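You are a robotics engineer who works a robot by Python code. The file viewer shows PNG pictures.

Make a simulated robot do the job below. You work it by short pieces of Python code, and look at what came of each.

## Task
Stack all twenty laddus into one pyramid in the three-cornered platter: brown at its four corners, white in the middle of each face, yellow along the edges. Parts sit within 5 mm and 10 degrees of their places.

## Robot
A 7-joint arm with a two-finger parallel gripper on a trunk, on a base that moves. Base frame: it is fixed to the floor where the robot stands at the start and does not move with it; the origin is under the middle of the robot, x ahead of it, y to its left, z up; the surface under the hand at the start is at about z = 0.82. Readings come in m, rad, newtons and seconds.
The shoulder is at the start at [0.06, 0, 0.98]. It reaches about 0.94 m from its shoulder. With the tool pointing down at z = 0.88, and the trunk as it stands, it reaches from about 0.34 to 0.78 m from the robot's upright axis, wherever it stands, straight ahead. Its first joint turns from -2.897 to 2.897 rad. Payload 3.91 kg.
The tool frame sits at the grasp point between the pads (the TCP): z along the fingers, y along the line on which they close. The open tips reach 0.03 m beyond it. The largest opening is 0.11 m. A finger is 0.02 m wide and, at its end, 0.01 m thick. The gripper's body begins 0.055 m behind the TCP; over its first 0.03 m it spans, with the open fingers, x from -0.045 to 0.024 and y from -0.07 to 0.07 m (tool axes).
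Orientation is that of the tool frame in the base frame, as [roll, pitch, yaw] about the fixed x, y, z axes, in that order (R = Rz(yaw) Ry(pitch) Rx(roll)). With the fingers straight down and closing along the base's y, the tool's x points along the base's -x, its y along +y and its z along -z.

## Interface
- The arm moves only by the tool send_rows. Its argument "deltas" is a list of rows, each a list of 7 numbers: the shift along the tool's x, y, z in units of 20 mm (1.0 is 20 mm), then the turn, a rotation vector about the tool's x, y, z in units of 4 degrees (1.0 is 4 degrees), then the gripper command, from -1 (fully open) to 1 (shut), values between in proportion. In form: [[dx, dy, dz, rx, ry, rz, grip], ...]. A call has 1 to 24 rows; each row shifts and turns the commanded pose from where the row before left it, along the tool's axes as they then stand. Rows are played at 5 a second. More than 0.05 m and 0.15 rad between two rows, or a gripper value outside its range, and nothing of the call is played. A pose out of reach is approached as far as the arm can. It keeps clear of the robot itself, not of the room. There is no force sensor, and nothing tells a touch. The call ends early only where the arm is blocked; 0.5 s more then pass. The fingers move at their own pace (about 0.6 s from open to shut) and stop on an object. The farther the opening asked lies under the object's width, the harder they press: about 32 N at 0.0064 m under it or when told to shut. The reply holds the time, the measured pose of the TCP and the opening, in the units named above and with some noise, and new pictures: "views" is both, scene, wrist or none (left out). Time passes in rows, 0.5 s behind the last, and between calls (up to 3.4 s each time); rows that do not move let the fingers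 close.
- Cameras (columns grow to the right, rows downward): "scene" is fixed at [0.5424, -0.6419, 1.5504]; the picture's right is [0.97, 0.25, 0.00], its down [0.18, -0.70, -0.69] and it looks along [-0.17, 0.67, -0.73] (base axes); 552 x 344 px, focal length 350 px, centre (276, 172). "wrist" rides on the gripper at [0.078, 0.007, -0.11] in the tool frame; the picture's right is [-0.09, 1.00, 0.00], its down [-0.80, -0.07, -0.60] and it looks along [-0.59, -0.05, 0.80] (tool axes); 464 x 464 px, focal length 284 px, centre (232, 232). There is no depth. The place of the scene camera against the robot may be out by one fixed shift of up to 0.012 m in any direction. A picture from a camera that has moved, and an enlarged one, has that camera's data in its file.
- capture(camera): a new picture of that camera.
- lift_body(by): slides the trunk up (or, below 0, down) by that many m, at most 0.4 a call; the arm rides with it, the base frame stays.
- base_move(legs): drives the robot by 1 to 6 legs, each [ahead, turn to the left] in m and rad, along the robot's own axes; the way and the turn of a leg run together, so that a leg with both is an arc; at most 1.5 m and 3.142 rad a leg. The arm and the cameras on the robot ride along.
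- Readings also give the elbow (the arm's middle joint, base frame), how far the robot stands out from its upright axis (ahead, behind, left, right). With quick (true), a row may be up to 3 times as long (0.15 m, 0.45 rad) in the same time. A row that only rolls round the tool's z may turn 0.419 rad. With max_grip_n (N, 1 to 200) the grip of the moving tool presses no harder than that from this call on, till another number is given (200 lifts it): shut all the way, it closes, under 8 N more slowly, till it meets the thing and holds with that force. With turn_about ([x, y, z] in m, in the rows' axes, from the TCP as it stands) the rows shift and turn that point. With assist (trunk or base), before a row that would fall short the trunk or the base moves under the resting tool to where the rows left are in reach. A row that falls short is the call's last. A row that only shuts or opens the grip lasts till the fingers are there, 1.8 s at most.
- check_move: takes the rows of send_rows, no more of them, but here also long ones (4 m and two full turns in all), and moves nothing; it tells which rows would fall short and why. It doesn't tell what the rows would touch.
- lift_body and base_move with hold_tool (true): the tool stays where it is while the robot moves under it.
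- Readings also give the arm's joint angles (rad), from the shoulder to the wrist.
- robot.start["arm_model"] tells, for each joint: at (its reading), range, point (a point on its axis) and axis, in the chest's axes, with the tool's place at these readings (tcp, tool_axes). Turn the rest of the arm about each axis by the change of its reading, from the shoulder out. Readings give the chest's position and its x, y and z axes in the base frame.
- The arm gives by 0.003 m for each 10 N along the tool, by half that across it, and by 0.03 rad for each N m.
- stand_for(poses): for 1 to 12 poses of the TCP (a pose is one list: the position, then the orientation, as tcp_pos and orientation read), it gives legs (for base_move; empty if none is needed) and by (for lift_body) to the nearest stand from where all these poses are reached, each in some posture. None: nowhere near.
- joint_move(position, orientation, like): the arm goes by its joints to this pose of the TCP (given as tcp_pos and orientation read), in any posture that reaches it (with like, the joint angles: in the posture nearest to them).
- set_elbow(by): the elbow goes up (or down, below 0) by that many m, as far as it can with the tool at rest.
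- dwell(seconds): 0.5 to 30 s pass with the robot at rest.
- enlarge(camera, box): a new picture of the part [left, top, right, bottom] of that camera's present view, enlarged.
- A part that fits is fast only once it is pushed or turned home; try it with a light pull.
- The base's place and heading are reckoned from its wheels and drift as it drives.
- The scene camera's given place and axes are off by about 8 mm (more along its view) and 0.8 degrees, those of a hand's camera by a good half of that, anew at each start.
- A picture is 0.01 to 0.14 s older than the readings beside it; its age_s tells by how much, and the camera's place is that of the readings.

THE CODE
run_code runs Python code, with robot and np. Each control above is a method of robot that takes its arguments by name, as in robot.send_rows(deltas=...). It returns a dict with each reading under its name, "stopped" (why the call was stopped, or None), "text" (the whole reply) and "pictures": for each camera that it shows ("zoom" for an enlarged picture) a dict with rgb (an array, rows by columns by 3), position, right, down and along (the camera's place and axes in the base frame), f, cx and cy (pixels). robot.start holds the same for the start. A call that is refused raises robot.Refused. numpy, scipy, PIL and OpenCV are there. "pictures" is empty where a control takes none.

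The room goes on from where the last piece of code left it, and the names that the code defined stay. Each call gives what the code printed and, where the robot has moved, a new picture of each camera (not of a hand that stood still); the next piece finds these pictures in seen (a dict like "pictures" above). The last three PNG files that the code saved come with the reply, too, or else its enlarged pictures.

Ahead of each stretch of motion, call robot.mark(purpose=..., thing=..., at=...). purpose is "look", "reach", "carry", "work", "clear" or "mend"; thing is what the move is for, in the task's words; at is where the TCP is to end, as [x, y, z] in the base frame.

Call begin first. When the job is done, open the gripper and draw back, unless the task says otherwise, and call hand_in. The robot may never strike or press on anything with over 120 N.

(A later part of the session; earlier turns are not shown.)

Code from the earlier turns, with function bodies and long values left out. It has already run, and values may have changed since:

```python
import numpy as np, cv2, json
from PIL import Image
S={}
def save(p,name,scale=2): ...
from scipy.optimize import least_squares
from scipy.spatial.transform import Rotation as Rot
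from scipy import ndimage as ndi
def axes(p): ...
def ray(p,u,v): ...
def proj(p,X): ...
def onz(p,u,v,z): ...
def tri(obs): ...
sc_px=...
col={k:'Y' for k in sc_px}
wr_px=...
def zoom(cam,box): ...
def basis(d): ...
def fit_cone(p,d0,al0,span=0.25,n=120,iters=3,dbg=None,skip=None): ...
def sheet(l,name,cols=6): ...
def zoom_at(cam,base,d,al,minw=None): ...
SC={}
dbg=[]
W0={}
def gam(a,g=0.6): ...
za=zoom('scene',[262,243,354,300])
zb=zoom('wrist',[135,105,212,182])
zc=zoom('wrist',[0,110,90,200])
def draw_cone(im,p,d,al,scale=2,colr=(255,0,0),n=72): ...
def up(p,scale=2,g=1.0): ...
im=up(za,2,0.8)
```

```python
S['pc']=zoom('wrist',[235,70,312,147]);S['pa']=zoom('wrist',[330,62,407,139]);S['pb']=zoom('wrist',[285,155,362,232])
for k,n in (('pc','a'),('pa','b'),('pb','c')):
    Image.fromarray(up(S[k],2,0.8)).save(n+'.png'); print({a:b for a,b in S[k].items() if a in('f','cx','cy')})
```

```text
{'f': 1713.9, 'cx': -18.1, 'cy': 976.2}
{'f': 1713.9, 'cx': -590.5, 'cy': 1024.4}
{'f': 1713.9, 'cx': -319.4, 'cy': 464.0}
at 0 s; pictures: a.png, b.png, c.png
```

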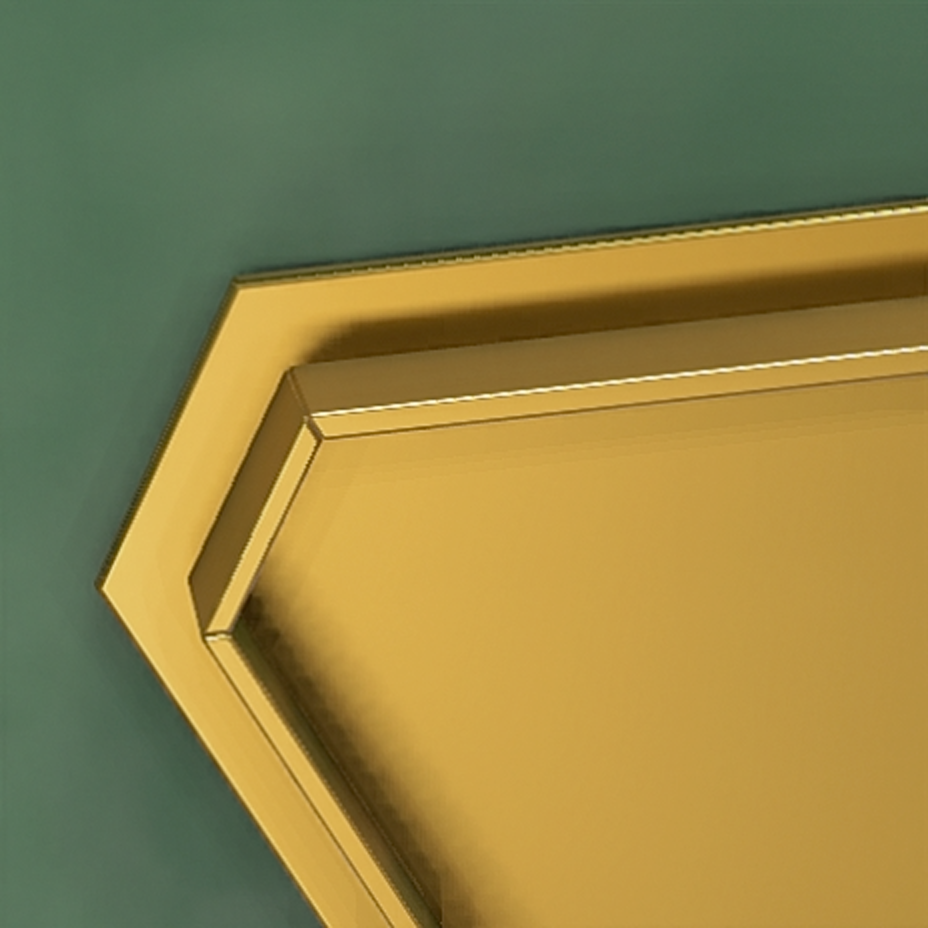

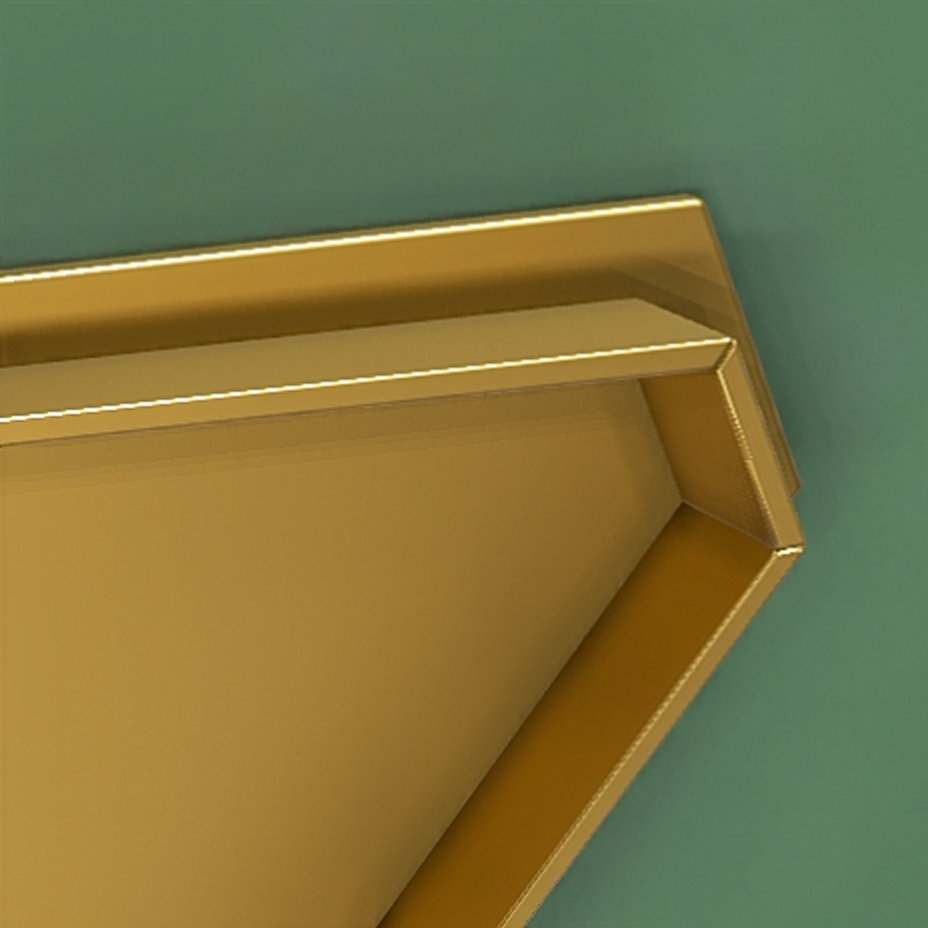

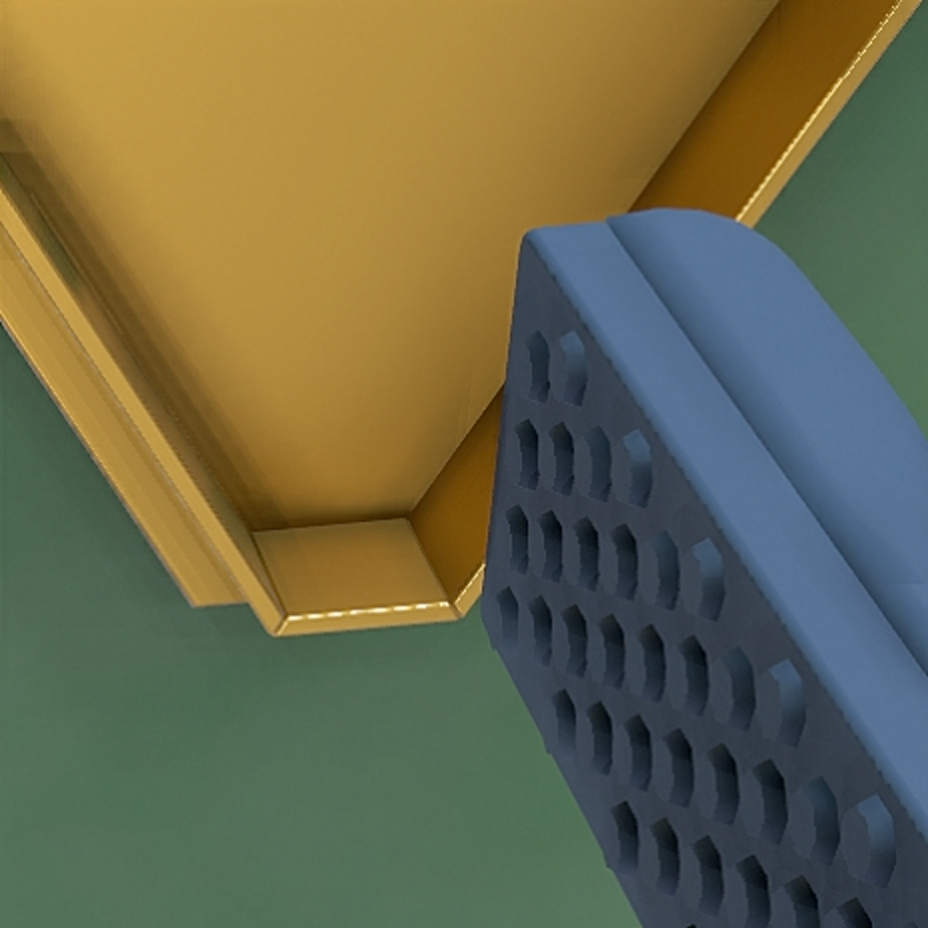

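```python
def Rrpy(o): return Rot.from_euler('xyz',o).as_matrix()
def cam_dir(p,u,v):
    d=np.array([(u-p['cx'])/p['f'],(v-p['cy'])/p['f'],1.]); return d/np.linalg.norm(d)
st=robot.start
T0=(np.array(st['tcp_pos']),Rrpy(st['orientation']))
print('cam in tool',T0[1].T@(S['wr0']['position']-T0[0]),'\n',(T0[1].T@axes(S['wr0'])).T)
CAMP=T0[1].T@(S['wr0']['position']-T0[0]); CAMR=T0[1].T@axes(S['wr0'])
def plat_pt(P,i,s,kind):
    px,py,z0,psi,a,b,t,h,w=P
    off={'i':0,'o':t,'f':t+w}[kind[0]]; z=z0+(h if kind[1]=='t' else 0)
    u=b+off; v=s*((a+off)-u/2)/np.sqrt(.75); an=psi+i*2*np.pi/3
    return np.array([px+u*np.cos(an)-v*np.sin(an),py+u*np.sin(an)+v*np.cos(an),z])
B_,A_,C_=0,1,2
PO=[]  # (view, dir in cam, i,s,kind, sigma rad)
def addp(view,p,lst,sig,scale=2):
    for (i,s,kind,u,v) in lst: PO.append((view,cam_dir(p,u/scale,v/scale),i,s,kind,sig/p['f']))
addp(0,S['pc'],[(C_,-1,'ot',308,414),(C_,-1,'it',323,440),(C_,1,'ot',204,636),(C_,1,'it',234,634),(C_,-1,'ob',291,368),(C_,1,'ob',188,581),(C_,-1,'fb',236,284),(C_,1,'fb',98,587)],1.2)
addp(0,S['pa'],[(A_,1,'ot',735,338),(A_,1,'it',716,373),(A_,-1,'ot',805,549),(A_,-1,'it',775,549),(A_,-1,'ib',682,502),(A_,1,'ob',637,297),(A_,1,'fb',702,200)],1.2)
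addp(0,S['pb'],[(B_,-1,'ot',274,637),(B_,-1,'it',286,614),(B_,1,'ot',461,620),(B_,1,'it',452,601),(B_,1,'ib',409,517),(B_,-1,'fb',192,607)],1.2)
addp('s',S['zp'],[(A_,1,'ot',311,83),(A_,-1,'ot',398,68),(B_,1,'ot',904,355),(B_,-1,'ot',895,421),(C_,1,'ot',260,546),(C_,-1,'ot',181,493),(B_,-1,'ob',881,488),(C_,1,'ob',256,611),(C_,-1,'ob',177,561),(A_,-1,'ib',390,140),(B_,1,'fb',927,417),(B_,-1,'fb',915,514),(C_,1,'fb',245,645),(C_,-1,'fb',136,572),(A_,1,'fb',275,134)],1.2)
VIEWS={0:(S['wr0']['position'],axes(S['wr0']))}   # given (uncorrected) wrist camera poses
BO=[('s',k,f['dc'],f['al']) for k,f in SC.items()]+[(0,k,f['dc'],f['al']) for k,f in W0.items() if f['frac']>0.65]
# finger points: (dir in wrist cam, tool point, sigma m)
FW=[(cam_dir(S['pb'],524/2,232/2),[0.01,0.0552,0.03]),(cam_dir(S['pb'],481/2,612/2),[-0.01,0.0552,0.03]),
    (cam_dir(S['z4'],468/2,464/2),[0.01,-0.0552,0.03]),(cam_dir(S['z4'],513/2,585/2),[-0.01,-0.0552,0.03])]
FS=[(cam_dir(S['zf'],511/2,630/2),T0[0]+T0[1]@[0,-0.0645,0.03]),(cam_dir(S['zf'],594/2,429/2),T0[0]+T0[1]@[0,0.055,0.03])]
keys=sorted(sc_px)
def corr(pose,c): return pose[0]+pose[1]@c[:3], pose[1]@Rot.from_rotvec(c[3:]).as_matrix()
SCP=(S['sc0']['position'],axes(S['sc0']))
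def unpack(x):
    o=dict(cs=x[0:6],cw=x[6:12],r=x[12],zb=x[13],P=x[14:23]); o['B']={k:np.array([x[23+2*i],x[24+2*i],x[13]]) for i,k in enumerate(keys)}
    o['V']={v:x[63+6*i:69+6*i] for i,v in enumerate(VIEWS)}
    return o
def campose(o,v):
    return corr(SCP,o['cs']) if v=='s' else corr(corr(VIEWS[v],o['V'][v]),o['cw'])
def ang(pose,X,dc):
    q=(X-pose[0])@pose[1]; n=np.linalg.norm(q); return np.cross(q/n,dc),n
def resid(x,split=False):
    o=unpack(x); R={}
    cp={v:campose(o,v) for v in ['s']+list(VIEWS)}
    R['prior']=np.r_[o['cs'][:3]/0.01,o['cs'][3:]/0.012,o['cw'][:3]/0.004,o['cw'][3:]/0.007]
    R['view']=np.concatenate([np.r_[c[:3]/0.0004,c[3:]/0.0015] for c in o['V'].values()])
    l=[];l2=[]
    for v,k,dc,al in BO:
        e,n=ang(cp[v],o['B'][k],dc); l.append(e*n/0.0003); l2.append((np.sin(al)*n-o['r'])/0.00015)
    R['ball']=np.concatenate(l);R['rad']=np.array(l2)
    R['plat']=np.concatenate([ang(cp[v],plat_pt(o['P'],i,s,kind),dc)[0]/sig for v,dc,i,s,kind,sig in PO])
    cw=corr((CAMP,CAMR),o['cw'])
    R['fw']=np.concatenate([(lambda e,n:e*n/0.0005)(*ang(cw,np.array(X),dc)) for dc,X in FW])
    R['fs']=np.concatenate([(lambda e,n:e*n/0.001)(*ang(cp['s'],np.array(X),dc)) for dc,X in FS])
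    return R if split else np.concatenate(list(R.values()))
x0=np.r_[np.zeros(12),0.021,0.85,[0.51,0.11,0.825,0,0.06,0.1,0.003,0.022,0.008],np.concatenate([onz(S['z2'],*sc_px[k],0.85)[:2] for k in keys]),np.zeros(6)]
def solve(x0,verbose=True):
    x0=np.r_[x0,np.zeros(63+6*len(VIEWS)-len(x0))]
    s=least_squares(resid,x0,loss='soft_l1',f_scale=2,x_scale=0.001)
    o=unpack(s.x); sd=np.sqrt(np.diag(np.linalg.inv(s.jac.T@s.jac)))
    if verbose:
        np.set_printoptions(precision=4,suppress=True,linewidth=150)
        print({k:round(float(np.sqrt(np.mean(v**2))),2) for k,v in resid(s.x,True).items()})
        print('cs',o['cs'],sd[:6]);print('cw',o['cw'],sd[6:12]);print('r',round(o['r'],5),sd[12],'zb',round(o['zb'],4),sd[13]);print('P',o['P'],'\n ',sd[14:23])
    return s.x,o
xs,O=solve(x0)
for k in keys: print(k,col[k],O['B'][k])
```

```text
cam in tool [ 0.0792372   0.00620094 -0.10887279] 
 [[-0.08733739  0.99617813 -0.00115064]
 [-0.80038795 -0.07085956 -0.5952798 ]
 [-0.59308625 -0.05106923  0.80351766]]
{'prior': 1.1, 'view': 0.13, 'ball': 0.16, 'rad': 0.51, 'plat': 0.44, 'fw': 0.65, 'fs': 0.31}
cs [-0.0016  0.0046  0.0103  0.0188 -0.0144 -0.0009] [0.0031 0.002  0.0052 0.002  0.0033 0.0033]
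cw [ 0.0051 -0.0021  0.006  -0.0002  0.0022  0.0157] [0.0006 0.0004 0.0007 0.0022 0.0032 0.0035]
r 0.02056 0.00014505277482614084 zb 0.857 0.0022497924251992235
P [ 0.4839  0.1374  0.8362 -0.0008  0.0575  0.0965  0.0027  0.0227  0.009 ] 
  [0.0011 0.0012 0.0025 0.0043 0.0004 0.0007 0.0001 0.0003 0.0002]
(0, 0) Y [ 0.4433 -0.0724  0.857 ]
(0, 1) Y [ 0.4434 -0.1357  0.857 ]
(0, 2) Y [ 0.4433 -0.199   0.857 ]
(0, 3) W [ 0.4432 -0.2623  0.857 ]
(0, 4) B [ 0.4433 -0.3259  0.857 ]
(1, 0) B [ 0.5067 -0.0724  0.857 ]
(1, 1) Y [ 0.5067 -0.1357  0.857 ]
(1, 2) Y [ 0.5067 -0.199   0.857 ]
(1, 3) W [ 0.5067 -0.2625  0.857 ]
(1, 4) Y [ 0.5067 -0.3258  0.857 ]
(2, 0) Y [ 0.57   -0.0724  0.857 ]
(2, 1) B [ 0.57   -0.1357  0.857 ]
(2, 2) B [ 0.57   -0.1992  0.857 ]
(2, 3) Y [ 0.5701 -0.2625  0.857 ]
(2, 4) Y [ 0.5701 -0.3259  0.857 ]
(3, 0) Y [ 0.6333 -0.0725  0.857 ]
(3, 1) Y [ 0.6334 -0.1358  0.857 ]
(3, 2) W [ 0.6334 -0.1992  0.857 ]
(3, 3) W [ 0.6334 -0.2627  0.857 ]
(3, 4) Y [ 0.6335 -0.326   0.857 ]
at 0 s; pictures: none, as the robot has not moved
```

```python
def corrected(p,O,cam):
    q=dict(p); pos,R=corr((p['position'],axes(p)),O['cs'] if cam=='scene' else O['cw'])
    q.update(position=pos,right=R[:,0],down=R[:,1],along=R[:,2]); return q
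sc=corrected(S['sc0'],O,'scene')
for z in (0.85,0.9,1.0,1.1,1.2): print('yellow corner at z',z,onz(sc,301,311,z),onz(sc,428,343,z))
print('table corner',onz(sc,158,338,0.825),'mat corner',onz(sc,232.5,317,0.83),'wall',onz(sc,460,340,0.825))
wr=corrected(S['wr0'],O,'wrist')
print('brown edge',onz(wr,0,260,0.825),onz(wr,20,288,0.825))

R0=np.diag([-1.,1,-1])
def Rtool(yaw=0,tilt=0):
    # yaw deg about base z; tilt deg: the hand leans toward its +y
    return Rot.from_euler('z',yaw,degrees=True).as_matrix()@Rot.from_euler('x',-tilt,degrees=True).as_matrix()@R0
def gcmd(w): return float(np.clip(1-w/0.055,-1,1))
CMD=[np.array([0.414,0.0149,1.1375]),Rrpy(st['orientation'])]
LOG=[]
def to_rows(poses,grips):
    p,R=CMD; rows=[]
    for (q,Q),g in zip(poses,grips):
        rows.append([*map(float,R.T@(q-p)/0.02),*map(float,Rot.from_matrix(R.T@Q).as_rotvec()/np.radians(4)),float(g)]); p,R=q,Q
    return rows
def play(poses,grips,views='none',**kw):
    rows=to_rows(poses,grips); assert len(rows)<=24,len(rows)
    r=robot.send_rows(deltas=rows,views=views,**kw)
    CMD[0],CMD[1]=np.array(poses[-1][0]),np.array(poses[-1][1])
    dp=np.array(r['tcp_pos'])-CMD[0]; dr=Rot.from_matrix(Rrpy(r['orientation'])@CMD[1].T).as_rotvec()
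    LOG.append(dict(cmd=(CMD[0].copy(),CMD[1].copy()),r={k:v for k,v in r.items() if k!='pictures'},dp=dp,dr=dr))
    print('t',r['t'],'rows',len(rows),'tcp',r['tcp_pos'],'err mm',(dp*1e3).round(1),'mrad',(dr*1e3).round(1),'w',r['gripper_width'],'stopped',r['stopped'])
    return r
def bez(P,n=200):
    P=np.array(P,float); t=np.linspace(0,1,n)[:,None]
    from math import comb
    m=len(P)-1
    return sum(comb(m,i)*(1-t)**(m-i)*t**i*P[i] for i in range(m+1))
def timed(pts,vmax=0.21,a0=0.35,a1=0.16,nmin=1):
    s=np.r_[0,np.cumsum(np.linalg.norm(np.diff(pts,axis=0),axis=1))]; L=s[-1]
    ss=np.linspace(0,L,2001); sm=(ss[1:]+ss[:-1])/2
    v=np.minimum(vmax,np.minimum(np.sqrt(2*a0*sm),np.sqrt(2*a1*(L-sm))))
    t=np.r_[0,np.cumsum(np.diff(ss)/v)]; n=max(nmin,int(np.ceil(t[-1]/0.2)))
    si=np.interp(np.arange(1,n+1)/n*t[-1],t,ss)
    return np.stack([np.interp(si,s,pts[:,i]) for i in range(3)],1),si,L
def sstep(u): u=np.clip(u,0,1); return u*u*(3-2*u)
def slerp(Ra,Rb,u): return Ra@Rot.from_rotvec(Rot.from_matrix(Ra.T@Rb).as_rotvec()*u).as_matrix()
E=0.004; ZG=0.03-E
def tcp_of(G,R,zg=None): return np.array(G)-R@np.array([0,0,ZG if zg is None else zg])
def G_now(zg=None): return CMD[0]+CMD[1]@np.array([0,0,ZG if zg is None else zg])
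Bk=O['B'][(0,3)]
G0=G_now(); G1=Bk+[0,0,0.065]
pts,si,L=timed(bez([G0,G0+(G1-G0)*[0.5,0.5,0.15],G1+[0,0,0.09],G1]))
poses=[(tcp_of(g,slerp(CMD[1],R0,sstep(s/L))),slerp(CMD[1],R0,sstep(s/L))) for g,s in zip(pts,si)]
grips=[gcmd(0.11+(0.054-0.11)*sstep(s/L/0.9)) for s in si]
print(len(poses),pts)
print(robot.check_move(deltas=to_rows(poses,grips))['text'])
```

```text
yellow corner at z 0.85 [ 0.5048 -0.3465  0.85  ] [ 0.7456 -0.344   0.85  ]
yellow corner at z 0.9 [ 0.5073 -0.3677  0.9   ] [ 0.7307 -0.3654  0.9   ]
yellow corner at z 1.0 [ 0.5124 -0.41    1.    ] [ 0.7009 -0.4081  1.    ]
yellow corner at z 1.1 [ 0.5175 -0.4524  1.1   ] [ 0.6711 -0.4508  1.1   ]
yellow corner at z 1.2 [ 0.5226 -0.4947  1.2   ] [ 0.6412 -0.4935  1.2   ]
table corner [ 0.2445 -0.4606  0.825 ] mat corner [ 0.3726 -0.3859  0.83  ] wall [ 0.8128 -0.3116  0.825 ]
brown edge [ 0.661  -0.4531  0.825 ] [ 0.7397 -0.4572  0.825 ]
14 [[ 0.4146  0.0082  1.1101]
 [ 0.4166 -0.0105  1.1058]
 [ 0.4198 -0.041   1.0977]
 [ 0.4238 -0.0784  1.0856]
 [ 0.4277 -0.1151  1.0713]
 [ 0.4314 -0.1506  1.0543]
 [ 0.435  -0.1845  1.0341]
 [ 0.4381 -0.214   1.0115]
 [ 0.4405 -0.236   0.9888]
 [ 0.442  -0.2504  0.9672]
 [ 0.4428 -0.2582  0.9485]
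 [ 0.4432 -0.2614  0.9342]
 [ 0.4432 -0.2622  0.9253]
 [ 0.4432 -0.2623  0.922 ]]
every row is in reach
at 0 s; pictures: scene, wrist
```

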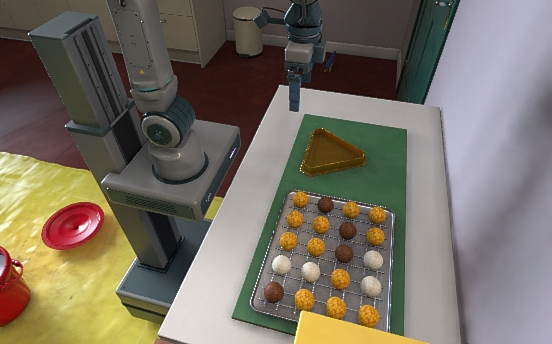

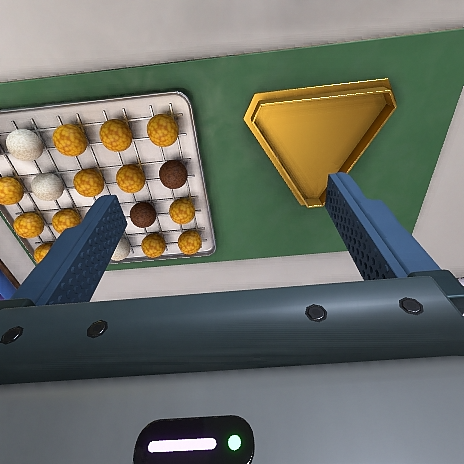

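```python
robot.mark(purpose='reach',thing='white laddu',at=list(map(float,tcp_of(Bk,R0))))
r=play(poses,grips,views='both')
print(r['text'])
def cam_from_cmd(): return CMD[0]+CMD[1]@CAMP, CMD[1]@CAMR
p=r['pictures']['wrist']; print(p['position']-cam_from_cmd()[0], Rot.from_matrix(axes(p)@cam_from_cmd()[1].T).as_rotvec())
```

```text
t 3.9 rows 14 tcp [0.4417, -0.2635, 0.948] err mm [-1.5 -1.2 -0. ] mrad [ 1.6 -3.   3.6] w 0.0541 stopped None
t: 3.9
tcp_pos: [0.4417, -0.2635, 0.948]
orientation: [3.14, 0.003, -3.138]
gripper_width: 0.0541
joint angles: [0.34, 0.328, -0.328, 1.887, 0.136, 0.941, -0.733]
elbow: [0.2033, -0.0637, 1.3293]
joints allow a turn about the tool's z of: [4.538, -2.443]
trunk travel left (down, up): [-0.425, 0.185]
robot x, y, heading: [0.0014, 0.0013, 0.003]
stands out: [0.5, 0.25, 0.258, 0.321]
chest position: [0.0048, 0.0003, 0.9815]
chest axes: [[1.0, 0.0, -0.0052], [0.0, 1.0, 0.0], [0.0052, 0.0, 1.0]]
[-0.0018  0.0008 -0.0008] [ 0.0033 -0.0025  0.0009]
at 4 s; pictures: scene, wrist
```

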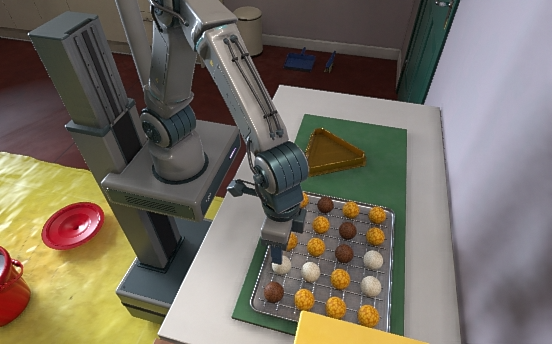

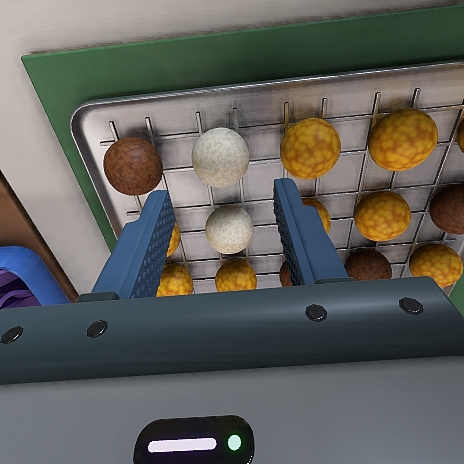

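```python
def tool_of(r): return np.array(r['tcp_pos']),Rrpy(r['orientation'])
T=tool_of(r); p=r['pictures']['wrist']
print('cam in tool',T[1].T@(p['position']-T[0]),Rot.from_matrix((T[1].T@axes(p))@CAMR.T).as_rotvec())
p2=seen['wrist']; print(p2['position'],p['position'],p2['along'],p['along'])
def measure_balls(cam,base,targets,O,dbg=None,span=0.2,minfrac=0.5):
    """targets: dict key->approx centre; returns key->fit (given-camera frame dc, al)"""
    cb=corrected(base,O,cam); out={}
    H_,W_=base['rgb'].shape[:2]
    for k,X in targets.items():
        v=np.asarray(X)-cb['position']; n=np.linalg.norm(v); dc=axes(cb).T@(v/n)
        if dc[2]<0.3: continue
        d=axes(base)@dc; c=proj(base,base['position']+d); al=np.arcsin(O['r']/n)
        if not(0<c[0]<W_ and 0<c[1]<H_): continue
        if cam=='wrist' and c[1]>305-(c[0]/464)*28: continue
        z=zoom_at(cam,base,d,al)
        dl=[]
        f=fit_cone(z,axes(z)@dc,al,span=span,dbg=dl)
        if f is None: continue
        if dbg is not None:
            im=dl[0]; cv2.putText(im,f"{k} {f['frac']:.2f}",(2,14),0,0.45,(255,255,255),1); dbg.append(im)
        if f['frac']>=minfrac: out[k]=f
    return out
dbg=[]; F1=measure_balls('wrist',p,O['B'],O,dbg); sheet(dbg,'a.png',5)
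VIEWS[1]=(p['position'],axes(p)); S['wr1']=p
BO+=[(1,k,f['dc'],f['al']) for k,f in F1.items() if f['frac']>0.62]
xs,O=solve(xs); print(O['V']); print(O['B'][(0,3)],O['B'][(3,0)])
S['f1']=zoom('wrist',[130,165,320,305]); save(gam(S['f1']['rgb'],0.8),'b.png')
S['sf1']=zoom('scene',[235,215,327,272]); save(gam(S['sf1']['rgb'],0.8),'c.png')
```

```text
cam in tool [ 0.0791  0.0087 -0.1083] [-0.0017  0.0005  0.0027]
[ 0.3622 -0.2553  1.0561] [ 0.3622 -0.2553  1.0561] [ 0.5951 -0.0479 -0.8022] [ 0.5951 -0.0479 -0.8022]
{'prior': 1.07, 'view': 0.31, 'ball': 0.21, 'rad': 0.67, 'plat': 0.44, 'fw': 0.69, 'fs': 0.44}
cs [-0.0019  0.0053  0.0066  0.0181 -0.0141 -0.0006] [0.002  0.0016 0.0018 0.0019 0.0024 0.0019]
cw [ 0.0051 -0.0021  0.0056 -0.0007  0.0025  0.0162] [0.0004 0.0004 0.0006 0.002  0.002  0.0022]
r 0.0207 5.735567382500409e-05 zb 0.8549 0.0009395956163074806
P [ 0.4845  0.1385  0.8339 -0.0011  0.0579  0.0972  0.0027  0.0228  0.009 ] 
  [0.0008 0.0008 0.0011 0.0024 0.0002 0.0003 0.0001 0.0003 0.0002]
{0: array([ 0.0001, -0.0002, -0.    ,  0.0008,  0.0002,  0.0002]), 1: array([-0.0001,  0.0001, -0.0002, -0.0006, -0.0002, -0.0001])}
[ 0.4434 -0.2634  0.8549] [ 0.6346 -0.0726  0.8549]
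at 4 s; pictures: a.png, b.png, c.png
```

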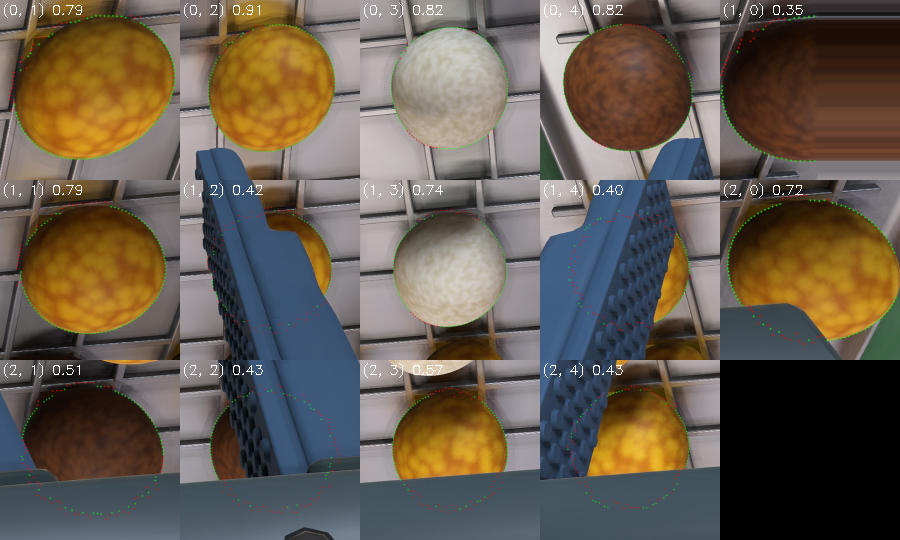

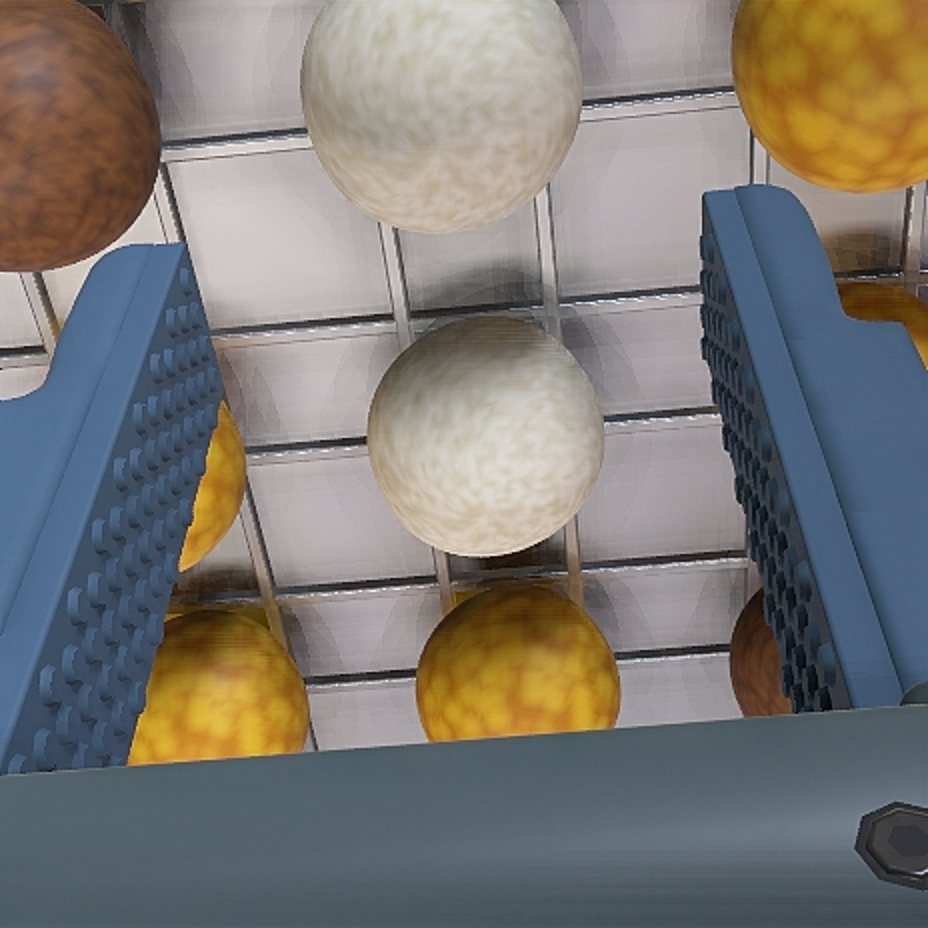

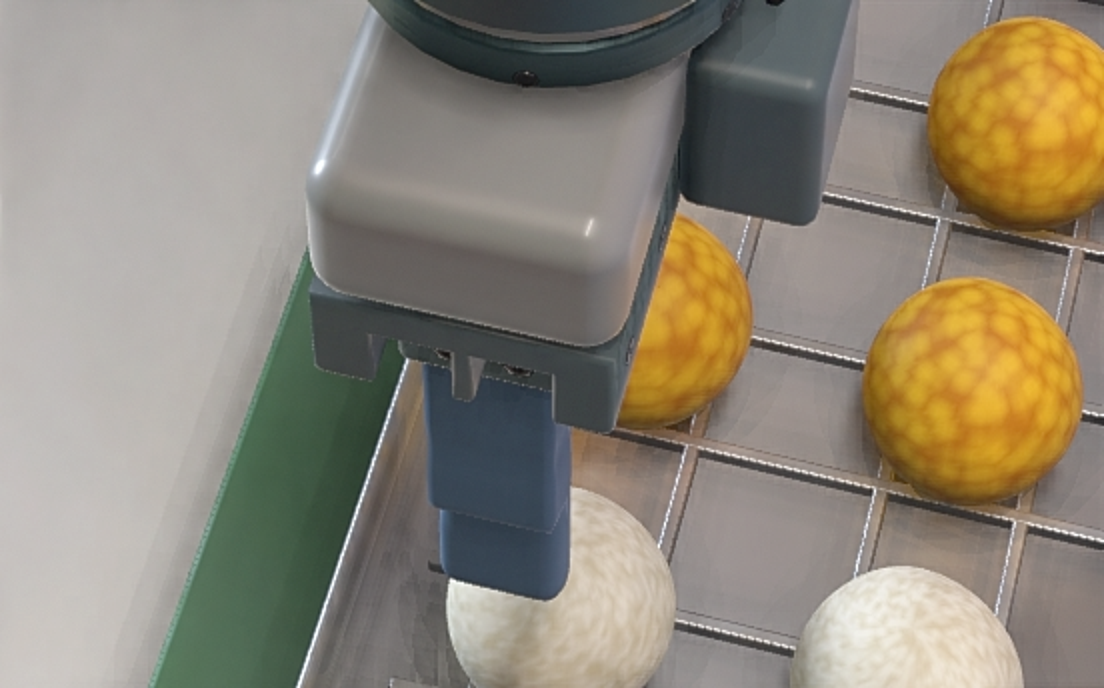

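```python
CAMP=np.array([0.078,0.007,-0.11])
az=np.radians(5.0);thh=np.arctan2(np.hypot(0.59308,0.05107),0.80352)
rt=np.array([-np.sin(az),np.cos(az),0]);al_=np.array([-np.sin(thh)*np.cos(az),-np.sin(thh)*np.sin(az),np.cos(thh)])
CAMR=np.array([rt,np.cross(al_,rt),al_]).T
def tool_from_cam(pose):
    R=pose[1]@CAMR.T; return pose[0]-R@CAMP,R
for v in VIEWS:
    t=tool_from_cam(VIEWS[v]); print(v,t[0],Rot.from_matrix(t[1]@R0.T).as_rotvec())
FWo=[(cam_dir(S['pb'],524/2,232/2),1,1,0.11),(cam_dir(S['pb'],481/2,612/2),-1,1,0.11),
    (cam_dir(S['z4'],468/2,464/2),1,-1,0.11),(cam_dir(S['z4'],513/2,585/2),-1,-1,0.11),
    (cam_dir(S['f1'],703/2,192/2),1,1,0.054),(cam_dir(S['f1'],184/2,242/2),1,-1,0.054),(cam_dir(S['f1'],222/2,395/2),-1,-1,0.054)]
def fres(x):
    cw=corr((CAMP,CAMR),x[:6])
    return np.r_[np.concatenate([(lambda e,n:e*n/0.0002)(*ang(cw,np.array([sx*x[7],sy*(w/2+x[6]),0.03]),dc)) for dc,sx,sy,w in FWo]),(x[3:6]-O['cw'][3:])/0.003,(x[7]-0.01)/0.001]
s=least_squares(fres,np.r_[O['cw'],0,0.01],x_scale=1e-3); print(s.x,np.sqrt(np.diag(np.linalg.inv(s.jac.T@s.jac))),np.abs(s.fun).max())
```

```text
0 [0.4128 0.0142 1.1364] [-0.0004  0.0029 -0.0018]
1 [ 0.4405 -0.2618  0.9463] [ 0.0045 -0.0026  0.0007]
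[ 0.0042 -0.0034  0.0046 -0.0001  0.0033  0.0201  0.001   0.0098] [0.0005 0.0005 0.0009 0.003  0.0028 0.0015 0.0003 0.0001] 1.5685736418014622
at 4 s; pictures: none, as the robot has not moved
```

```python
FW=[(dc,[sx*0.0098,sy*(w/2+0.001),0.03]) for dc,sx,sy,w in FWo]
t0=tool_from_cam(VIEWS[0]);t1=tool_from_cam(VIEWS[1])
FS=[(cam_dir(S['zf'],511/2,630/2),t0[0]+t0[1]@[0,-0.0645,0.03]),(cam_dir(S['zf'],594/2,429/2),t0[0]+t0[1]@[0,0.056,0.03]),
    (cam_dir(S['sf1'],499/2,593/2),t1[0]+t1[1]@[0,-0.0365,0.03])]
_res=resid
def resid(x,split=False):
    R=_res(x,True); R['fw']=R['fw']*2
    return R if split else np.concatenate(list(R.values()))
xs,O=solve(xs)
ACT=[None]
_play=play
HIST=[]
def go(poses,grips,**kw):
    r=_play(poses,grips,views='wrist',**kw)
    p=r['pictures']['wrist']; a=tool_from_cam((p['position'],axes(p))); ACT[0]=a
    HIST.append(dict(cmd=(CMD[0].copy(),CMD[1].copy()),act=a,read=tool_of(r),w=r['gripper_width'],q=r['joint angles']))
    print('   cam-based act-cmd mm',((a[0]-CMD[0])*1e3).round(1),'mrad',(Rot.from_matrix(a[1]@CMD[1].T).as_rotvec()*1e3).round(1))
    return r
ACT[0]=t1
def G_act(zg=None): return ACT[0][0]+ACT[0][1]@np.array([0,0,ZG if zg is None else zg])
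def line(G1,R1,w,vmax=0.12,a0=0.3,a1=0.14,zg=None,nmin=1):
    G0=G_now(zg); pts,si,L=timed(np.array([G0,G1]),vmax,a0,a1,nmin)
    poses=[(tcp_of(g,slerp(CMD[1],R1,s/L),zg),slerp(CMD[1],R1,s/L)) for g,s in zip(pts,si)]
    return poses,[gcmd(w) if w>0 else 1.0]*len(poses)
off=G_act()-G_now(); print('off',off)
tgt=O['B'][(0,3)]; print(tgt)
poses,grips=line(tgt-off,R0,0.054)
r=go(poses,grips)
print('G act - ball',(G_act()-tgt)*1e3)
dbg=[];F=measure_balls('wrist',r['pictures']['wrist'],{k:O['B'][k] for k in [(0,3),(0,2),(0,4),(0,1)]},O,dbg); sheet(dbg,'a.png',4)
def in_tool(f,O):
    cw=corr((CAMP,CAMR),O['cw']); return cw[0]+cw[1]@f['dc']*O['r']/np.sin(f['al'])
for k,f in F.items(): print(k,in_tool(f,O),ACT[0][0]+ACT[0][1]@in_tool(f,O)-O['B'][k])
```

```text
{'prior': 1.11, 'view': 0.23, 'ball': 0.19, 'rad': 0.68, 'plat': 0.44, 'fw': 0.59, 'fs': 0.45}
cs [-0.0043  0.006   0.0068  0.0188 -0.0131  0.0007] [0.0017 0.0016 0.0015 0.0019 0.0021 0.0016]
cw [ 0.0044 -0.0035  0.0046 -0.0006  0.0019  0.0182] [0.0003 0.0003 0.0003 0.002  0.0018 0.0016]
r 0.0207 5.023246037930537e-05 zb 0.8547 0.000720869854750231
P [ 0.4833  0.138   0.8337 -0.0027  0.0579  0.0972  0.0027  0.0228  0.009 ] 
  [0.0007 0.0007 0.0009 0.0019 0.0002 0.0003 0.0001 0.0003 0.0002]
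off [-0.0027  0.0006 -0.0018]
[ 0.4416 -0.2639  0.8547]
t 5.3 rows 6 tcp [0.4441, -0.2646, 0.8819] err mm [-0.2 -0.  -0.5] mrad [ 1.6 -1.   3.6] w 0.0541 stopped None
   cam-based act-cmd mm [-1.2 -0.4 -1.1] mrad [ 3.2 -0.8  1.2]
G act - ball [ 1.5481 -0.9326  0.6618]
(0, 3) [0.0005 0.0002 0.0268] [ 0.001  -0.0007 -0.0002]
(0, 2) [0.001  0.0634 0.0261] [ 0.0004 -0.0011  0.0008]
(0, 4) [ 0.0027 -0.06    0.0226] [-0.001   0.0028  0.0039]
at 5 s; pictures: scene, wrist, a.png
```

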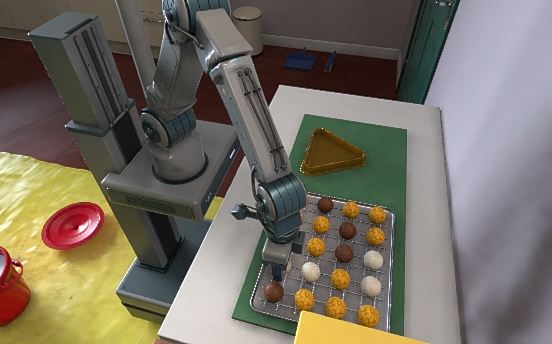

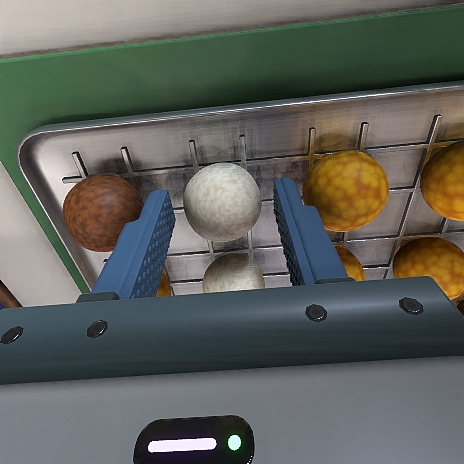

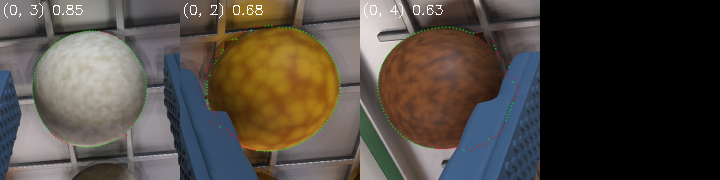

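```python
def add_view(p,F,minfrac=0.7):
    v=max(VIEWS)+1; VIEWS[v]=(p['position'],axes(p))
    BO.extend([(v,k,f['dc'],f['al']) for k,f in F.items() if f['frac']>minfrac]); return v
add_view(r['pictures']['wrist'],F,0.66); HIST[-1]['view']=2
def hold_pose(): return [(CMD[0].copy(),CMD[1].copy())]
r=go(hold_pose(),[1.0],max_grip_n=8)
def held(r,show=None):
    p=r['pictures']['wrist']; cw=corr((CAMP,CAMR),O['cw'])
    v=np.array([0,0,ZG])-cw[0]; n=np.linalg.norm(v); dc=cw[1].T@v/n; al=np.arcsin(O['r']/n)
    z=zoom_at('wrist',p,axes(p)@dc,al); dbg=[]
    f=fit_cone(z,axes(z)@dc,al,span=0.22,dbg=dbg)
    if show: Image.fromarray(up(z,2,0.8)).save(show)
    X=in_tool(f,O); print('   held at',(X*1e3).round(2),'frac',round(f['frac'],2)); return X,f,dbg[0]
Xh,f,im=held(r,'a.png')
```

```text
t 6.7 rows 1 tcp [0.444, -0.2649, 0.8818] err mm [-0.3 -0.3 -0.6] mrad [1.6 0.  3.6] w 0.041 stopped None
   cam-based act-cmd mm [-1.2  1.3 -1.4] mrad [1.1 1.2 2.3]
   held at [ 0.21  0.24 26.78] frac 0.73
at 7 s; pictures: scene, wrist, a.png
```

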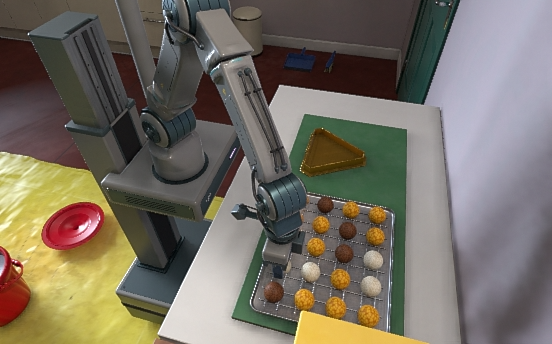

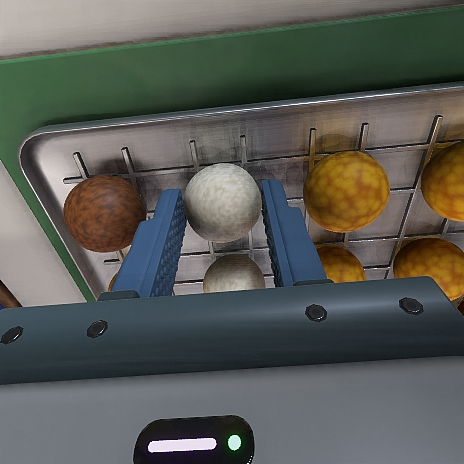

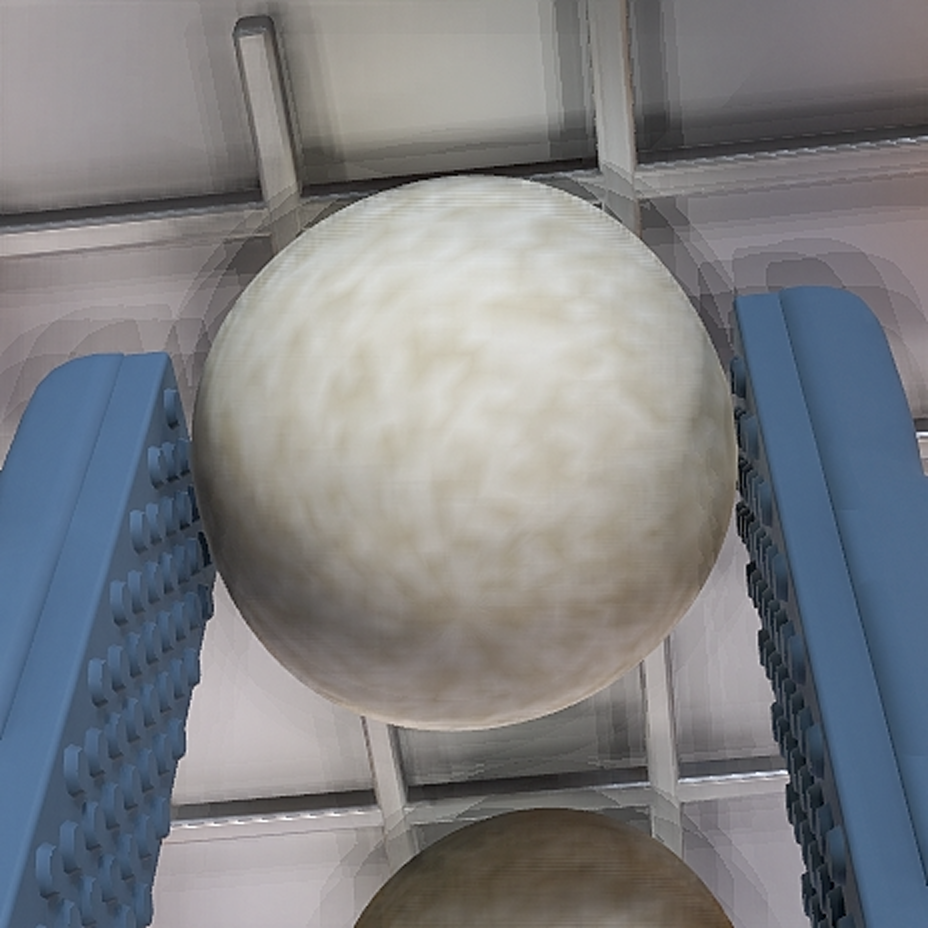

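```python
def arc(G0,G1,zc0,zc1=None,s0=0.015,s1=0.02,frac=0.45,d0=(0,0,1),d1=(0,0,1)):
    """straight out along d0 by s0, rounded over at heights zc0/zc1, straight in along -d1 for the last s1"""
    G0=np.array(G0,float);G1=np.array(G1,float); zc1=zc0 if zc1 is None else zc1
    d0=np.array(d0,float);d1=np.array(d1,float)
    A=G0+d0*(zc0-G0[2])/d0[2];B=G1+d1*(zc1-G1[2])/d1[2]
    return np.vstack([bez([G0,G0+d0*s0],10),bez([G0+d0*s0,A,A+(B-A)*frac],80),bez([B+(A-B)*frac,B,G1+d1*s1],80),bez([G1+d1*s1,G1],10)])
RB=0.0207
RACK={k:O['B'][k].copy() for k in keys}; PLACED={}
def wall_pts(P):
    l=[]
    vs=[(i,s) for i in range(3) for s in (-1,1)]
    for kind in('it','ot'):
        V=[plat_pt(P,i,s,kind) for i,s in vs]
        for a,b in zip(V,V[1:]+V[:1]):
            n=int(np.linalg.norm(b-a)/0.001)
            for dz in (0,0.002,0.004,0.008): l.append(a+(b-a)*np.linspace(0,1,n)[:,None]-[0,0,dz])
    return np.vstack(l)
def boxes(w):
    l=[]
    for s in(-1,1):
        for (t,z0,z1,hx) in((0.0105,0.0,0.03,0.01),(0.017,-0.055,0.008,0.011)):
            ys=sorted([s*w/2,s*(w/2+t)]); l.append((np.array([-hx,ys[0],z0]),np.array([hx,ys[1],z1])))
    l.append((np.array([-0.045,-0.07,-0.12]),np.array([0.024,0.07,-0.055])))
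    return l
def clearance(pose,w,balls,heldp=None,W=None):
    p,R=pose; out={}
    if W is None: W=wall_pts(O['P'])
    def dist(Q): 
        q=(Q-p)@R
        return min(np.linalg.norm(np.maximum(np.maximum(lo-q,q-hi),0),axis=1).min() for lo,hi in boxes(w))
    Bs=np.array(list(balls)) if len(balls) else np.zeros((1,3))
    out['f-ball']=dist(Bs)-RB; out['f-wall']=dist(W)
    if heldp is not None:
        c=p+R@heldp; out['b-ball']=np.linalg.norm(Bs-c,axis=1).min()-2*RB; out['b-wall']=np.linalg.norm(W-c,axis=1).min()-RB
    return out
def path_clear(poses,ws,balls,heldp=None,last=None):
    W=wall_pts(O['P']); seq=[tuple(CMD)]+list(poses); res={}
    n=len(poses) if last is None else len(poses)-last
    for i in range(n):
        (p,R),(q,Q)=seq[i],seq[i+1]
        for u in (0.33,0.66,1):
            c=clearance((p+(q-p)*u+OFF,slerp(R,Q,u)),ws[i],balls,heldp,W)
            for k,v in c.items():
                if k not in res or v<res[k][0]: res[k]=(v,i)
    return {k:(round(v*1e3,1),i) for k,(v,i) in res.items()}
OFF=np.array([-0.0015,0.0003,-0.001])
def plan(pts,R1,w0,w1,u0=0.1,u1=0.85,**kw):
    P,si,L=timed(pts,**kw); poses=[];ws=[]
    for g,s in zip(P,si):
        u=sstep((s/L-u0)/(u1-u0)); R=slerp(CMD[1],R1,u); poses.append((tcp_of(g,R),R)); ws.append(w0+(w1-w0)*u)
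    return poses,ws
P=O['P']; ctr=np.array([P[0],P[1],P[2]+RB])
del RACK[(0,3)]
pts=arc(G_now(),ctr+[0,0,0.03]-OFF,0.94,s0=0.025,s1=0.004,frac=0.35)
poses,ws=plan(pts,R0,0.041,0.041)
print(len(poses),path_clear(poses,ws,list(RACK.values()),Xh))
```

```text
17 {'f-ball': (np.float64(11.7), 0), 'f-wall': (np.float64(35.4), 16), 'b-ball': (np.float64(21.4), 0), 'b-wall': (np.float64(43.1), 16)}
at 7 s; pictures: none, as the robot has not moved
```

```python
def fl(a): return [float(x) for x in a]
robot.mark(purpose='carry',thing='white laddu',at=fl(tcp_of(ctr,R0)))
r=go(poses,[1.0]*len(poses))
Xh,f,im=held(r)
def draw_plat(p,P,scale=2,g=0.9):
    im=up(p,scale,g); vs=[(i,s) for i in range(3) for s in (-1,1)]
    for kind,c in(('it',(255,0,0)),('ot',(0,255,255)),('ib',(0,0,255)),('fb',(255,0,255))):
        V=[plat_pt(P,i,s,kind) for i,s in vs]
        for a,b in zip(V,V[1:]+V[:1]):
            for q in proj(p,a+(b-a)*np.linspace(0,1,max(4,int(np.linalg.norm(b-a)/0.005)))[:,None])*scale:
                if np.abs(q).max()<5000: cv2.circle(im,(int(q[0]),int(q[1])),1,c,-1)
    return im
Image.fromarray(draw_plat(corrected(r['pictures']['wrist'],O,'wrist'),O['P'])).save('a.png')
```

```text
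t 10.4 rows 17 tcp [0.4843, 0.1374, 0.911] err mm [-0.5 -0.3 -0.4] mrad [1.6 2.  3.6] w 0.041 stopped None
   cam-based act-cmd mm [-1.8  0.3 -1.9] mrad [1.4 3.3 1.8]
   held at [ 0.37  0.15 26.24] frac 0.77
at 10 s; pictures: scene, wrist, a.png
```

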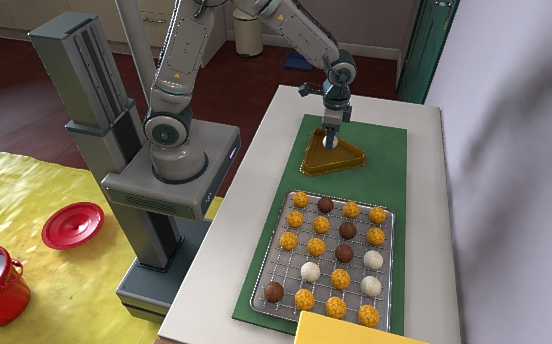

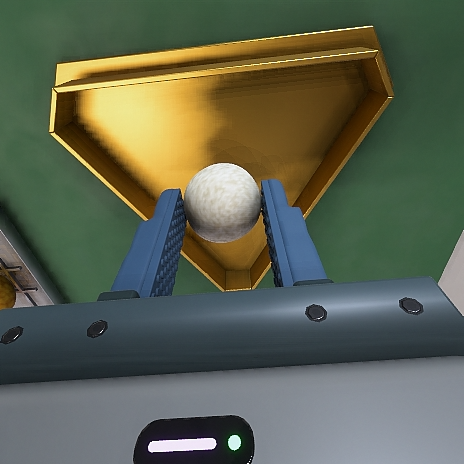

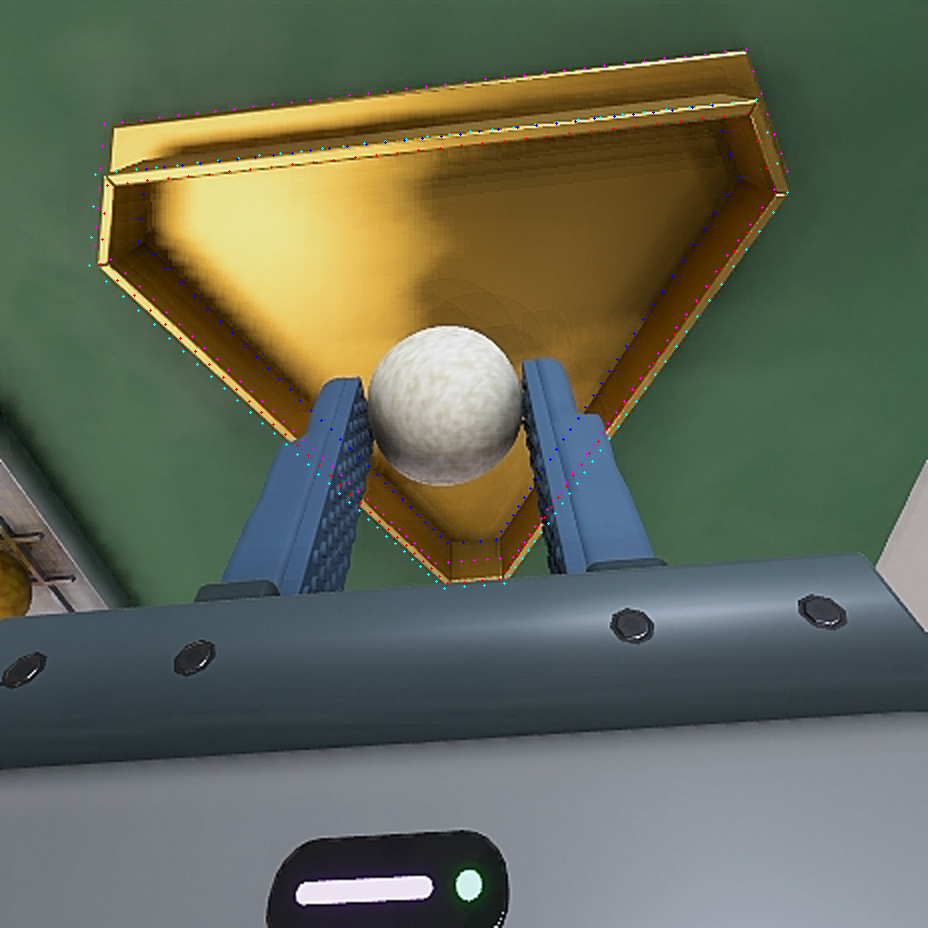

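```python
pw=r['pictures']['wrist']
S['qc']=zoom('wrist',[35,55,125,145]);S['qa']=zoom('wrist',[320,18,410,108]);S['qb']=zoom('wrist',[198,225,275,302])
for k,n in (('qc','a'),('qa','b'),('qb','c')):
    Image.fromarray(up(S[k],2,0.7)).save(n+'.png')
```

```text
at 10 s; pictures: a.png, b.png, c.png
```

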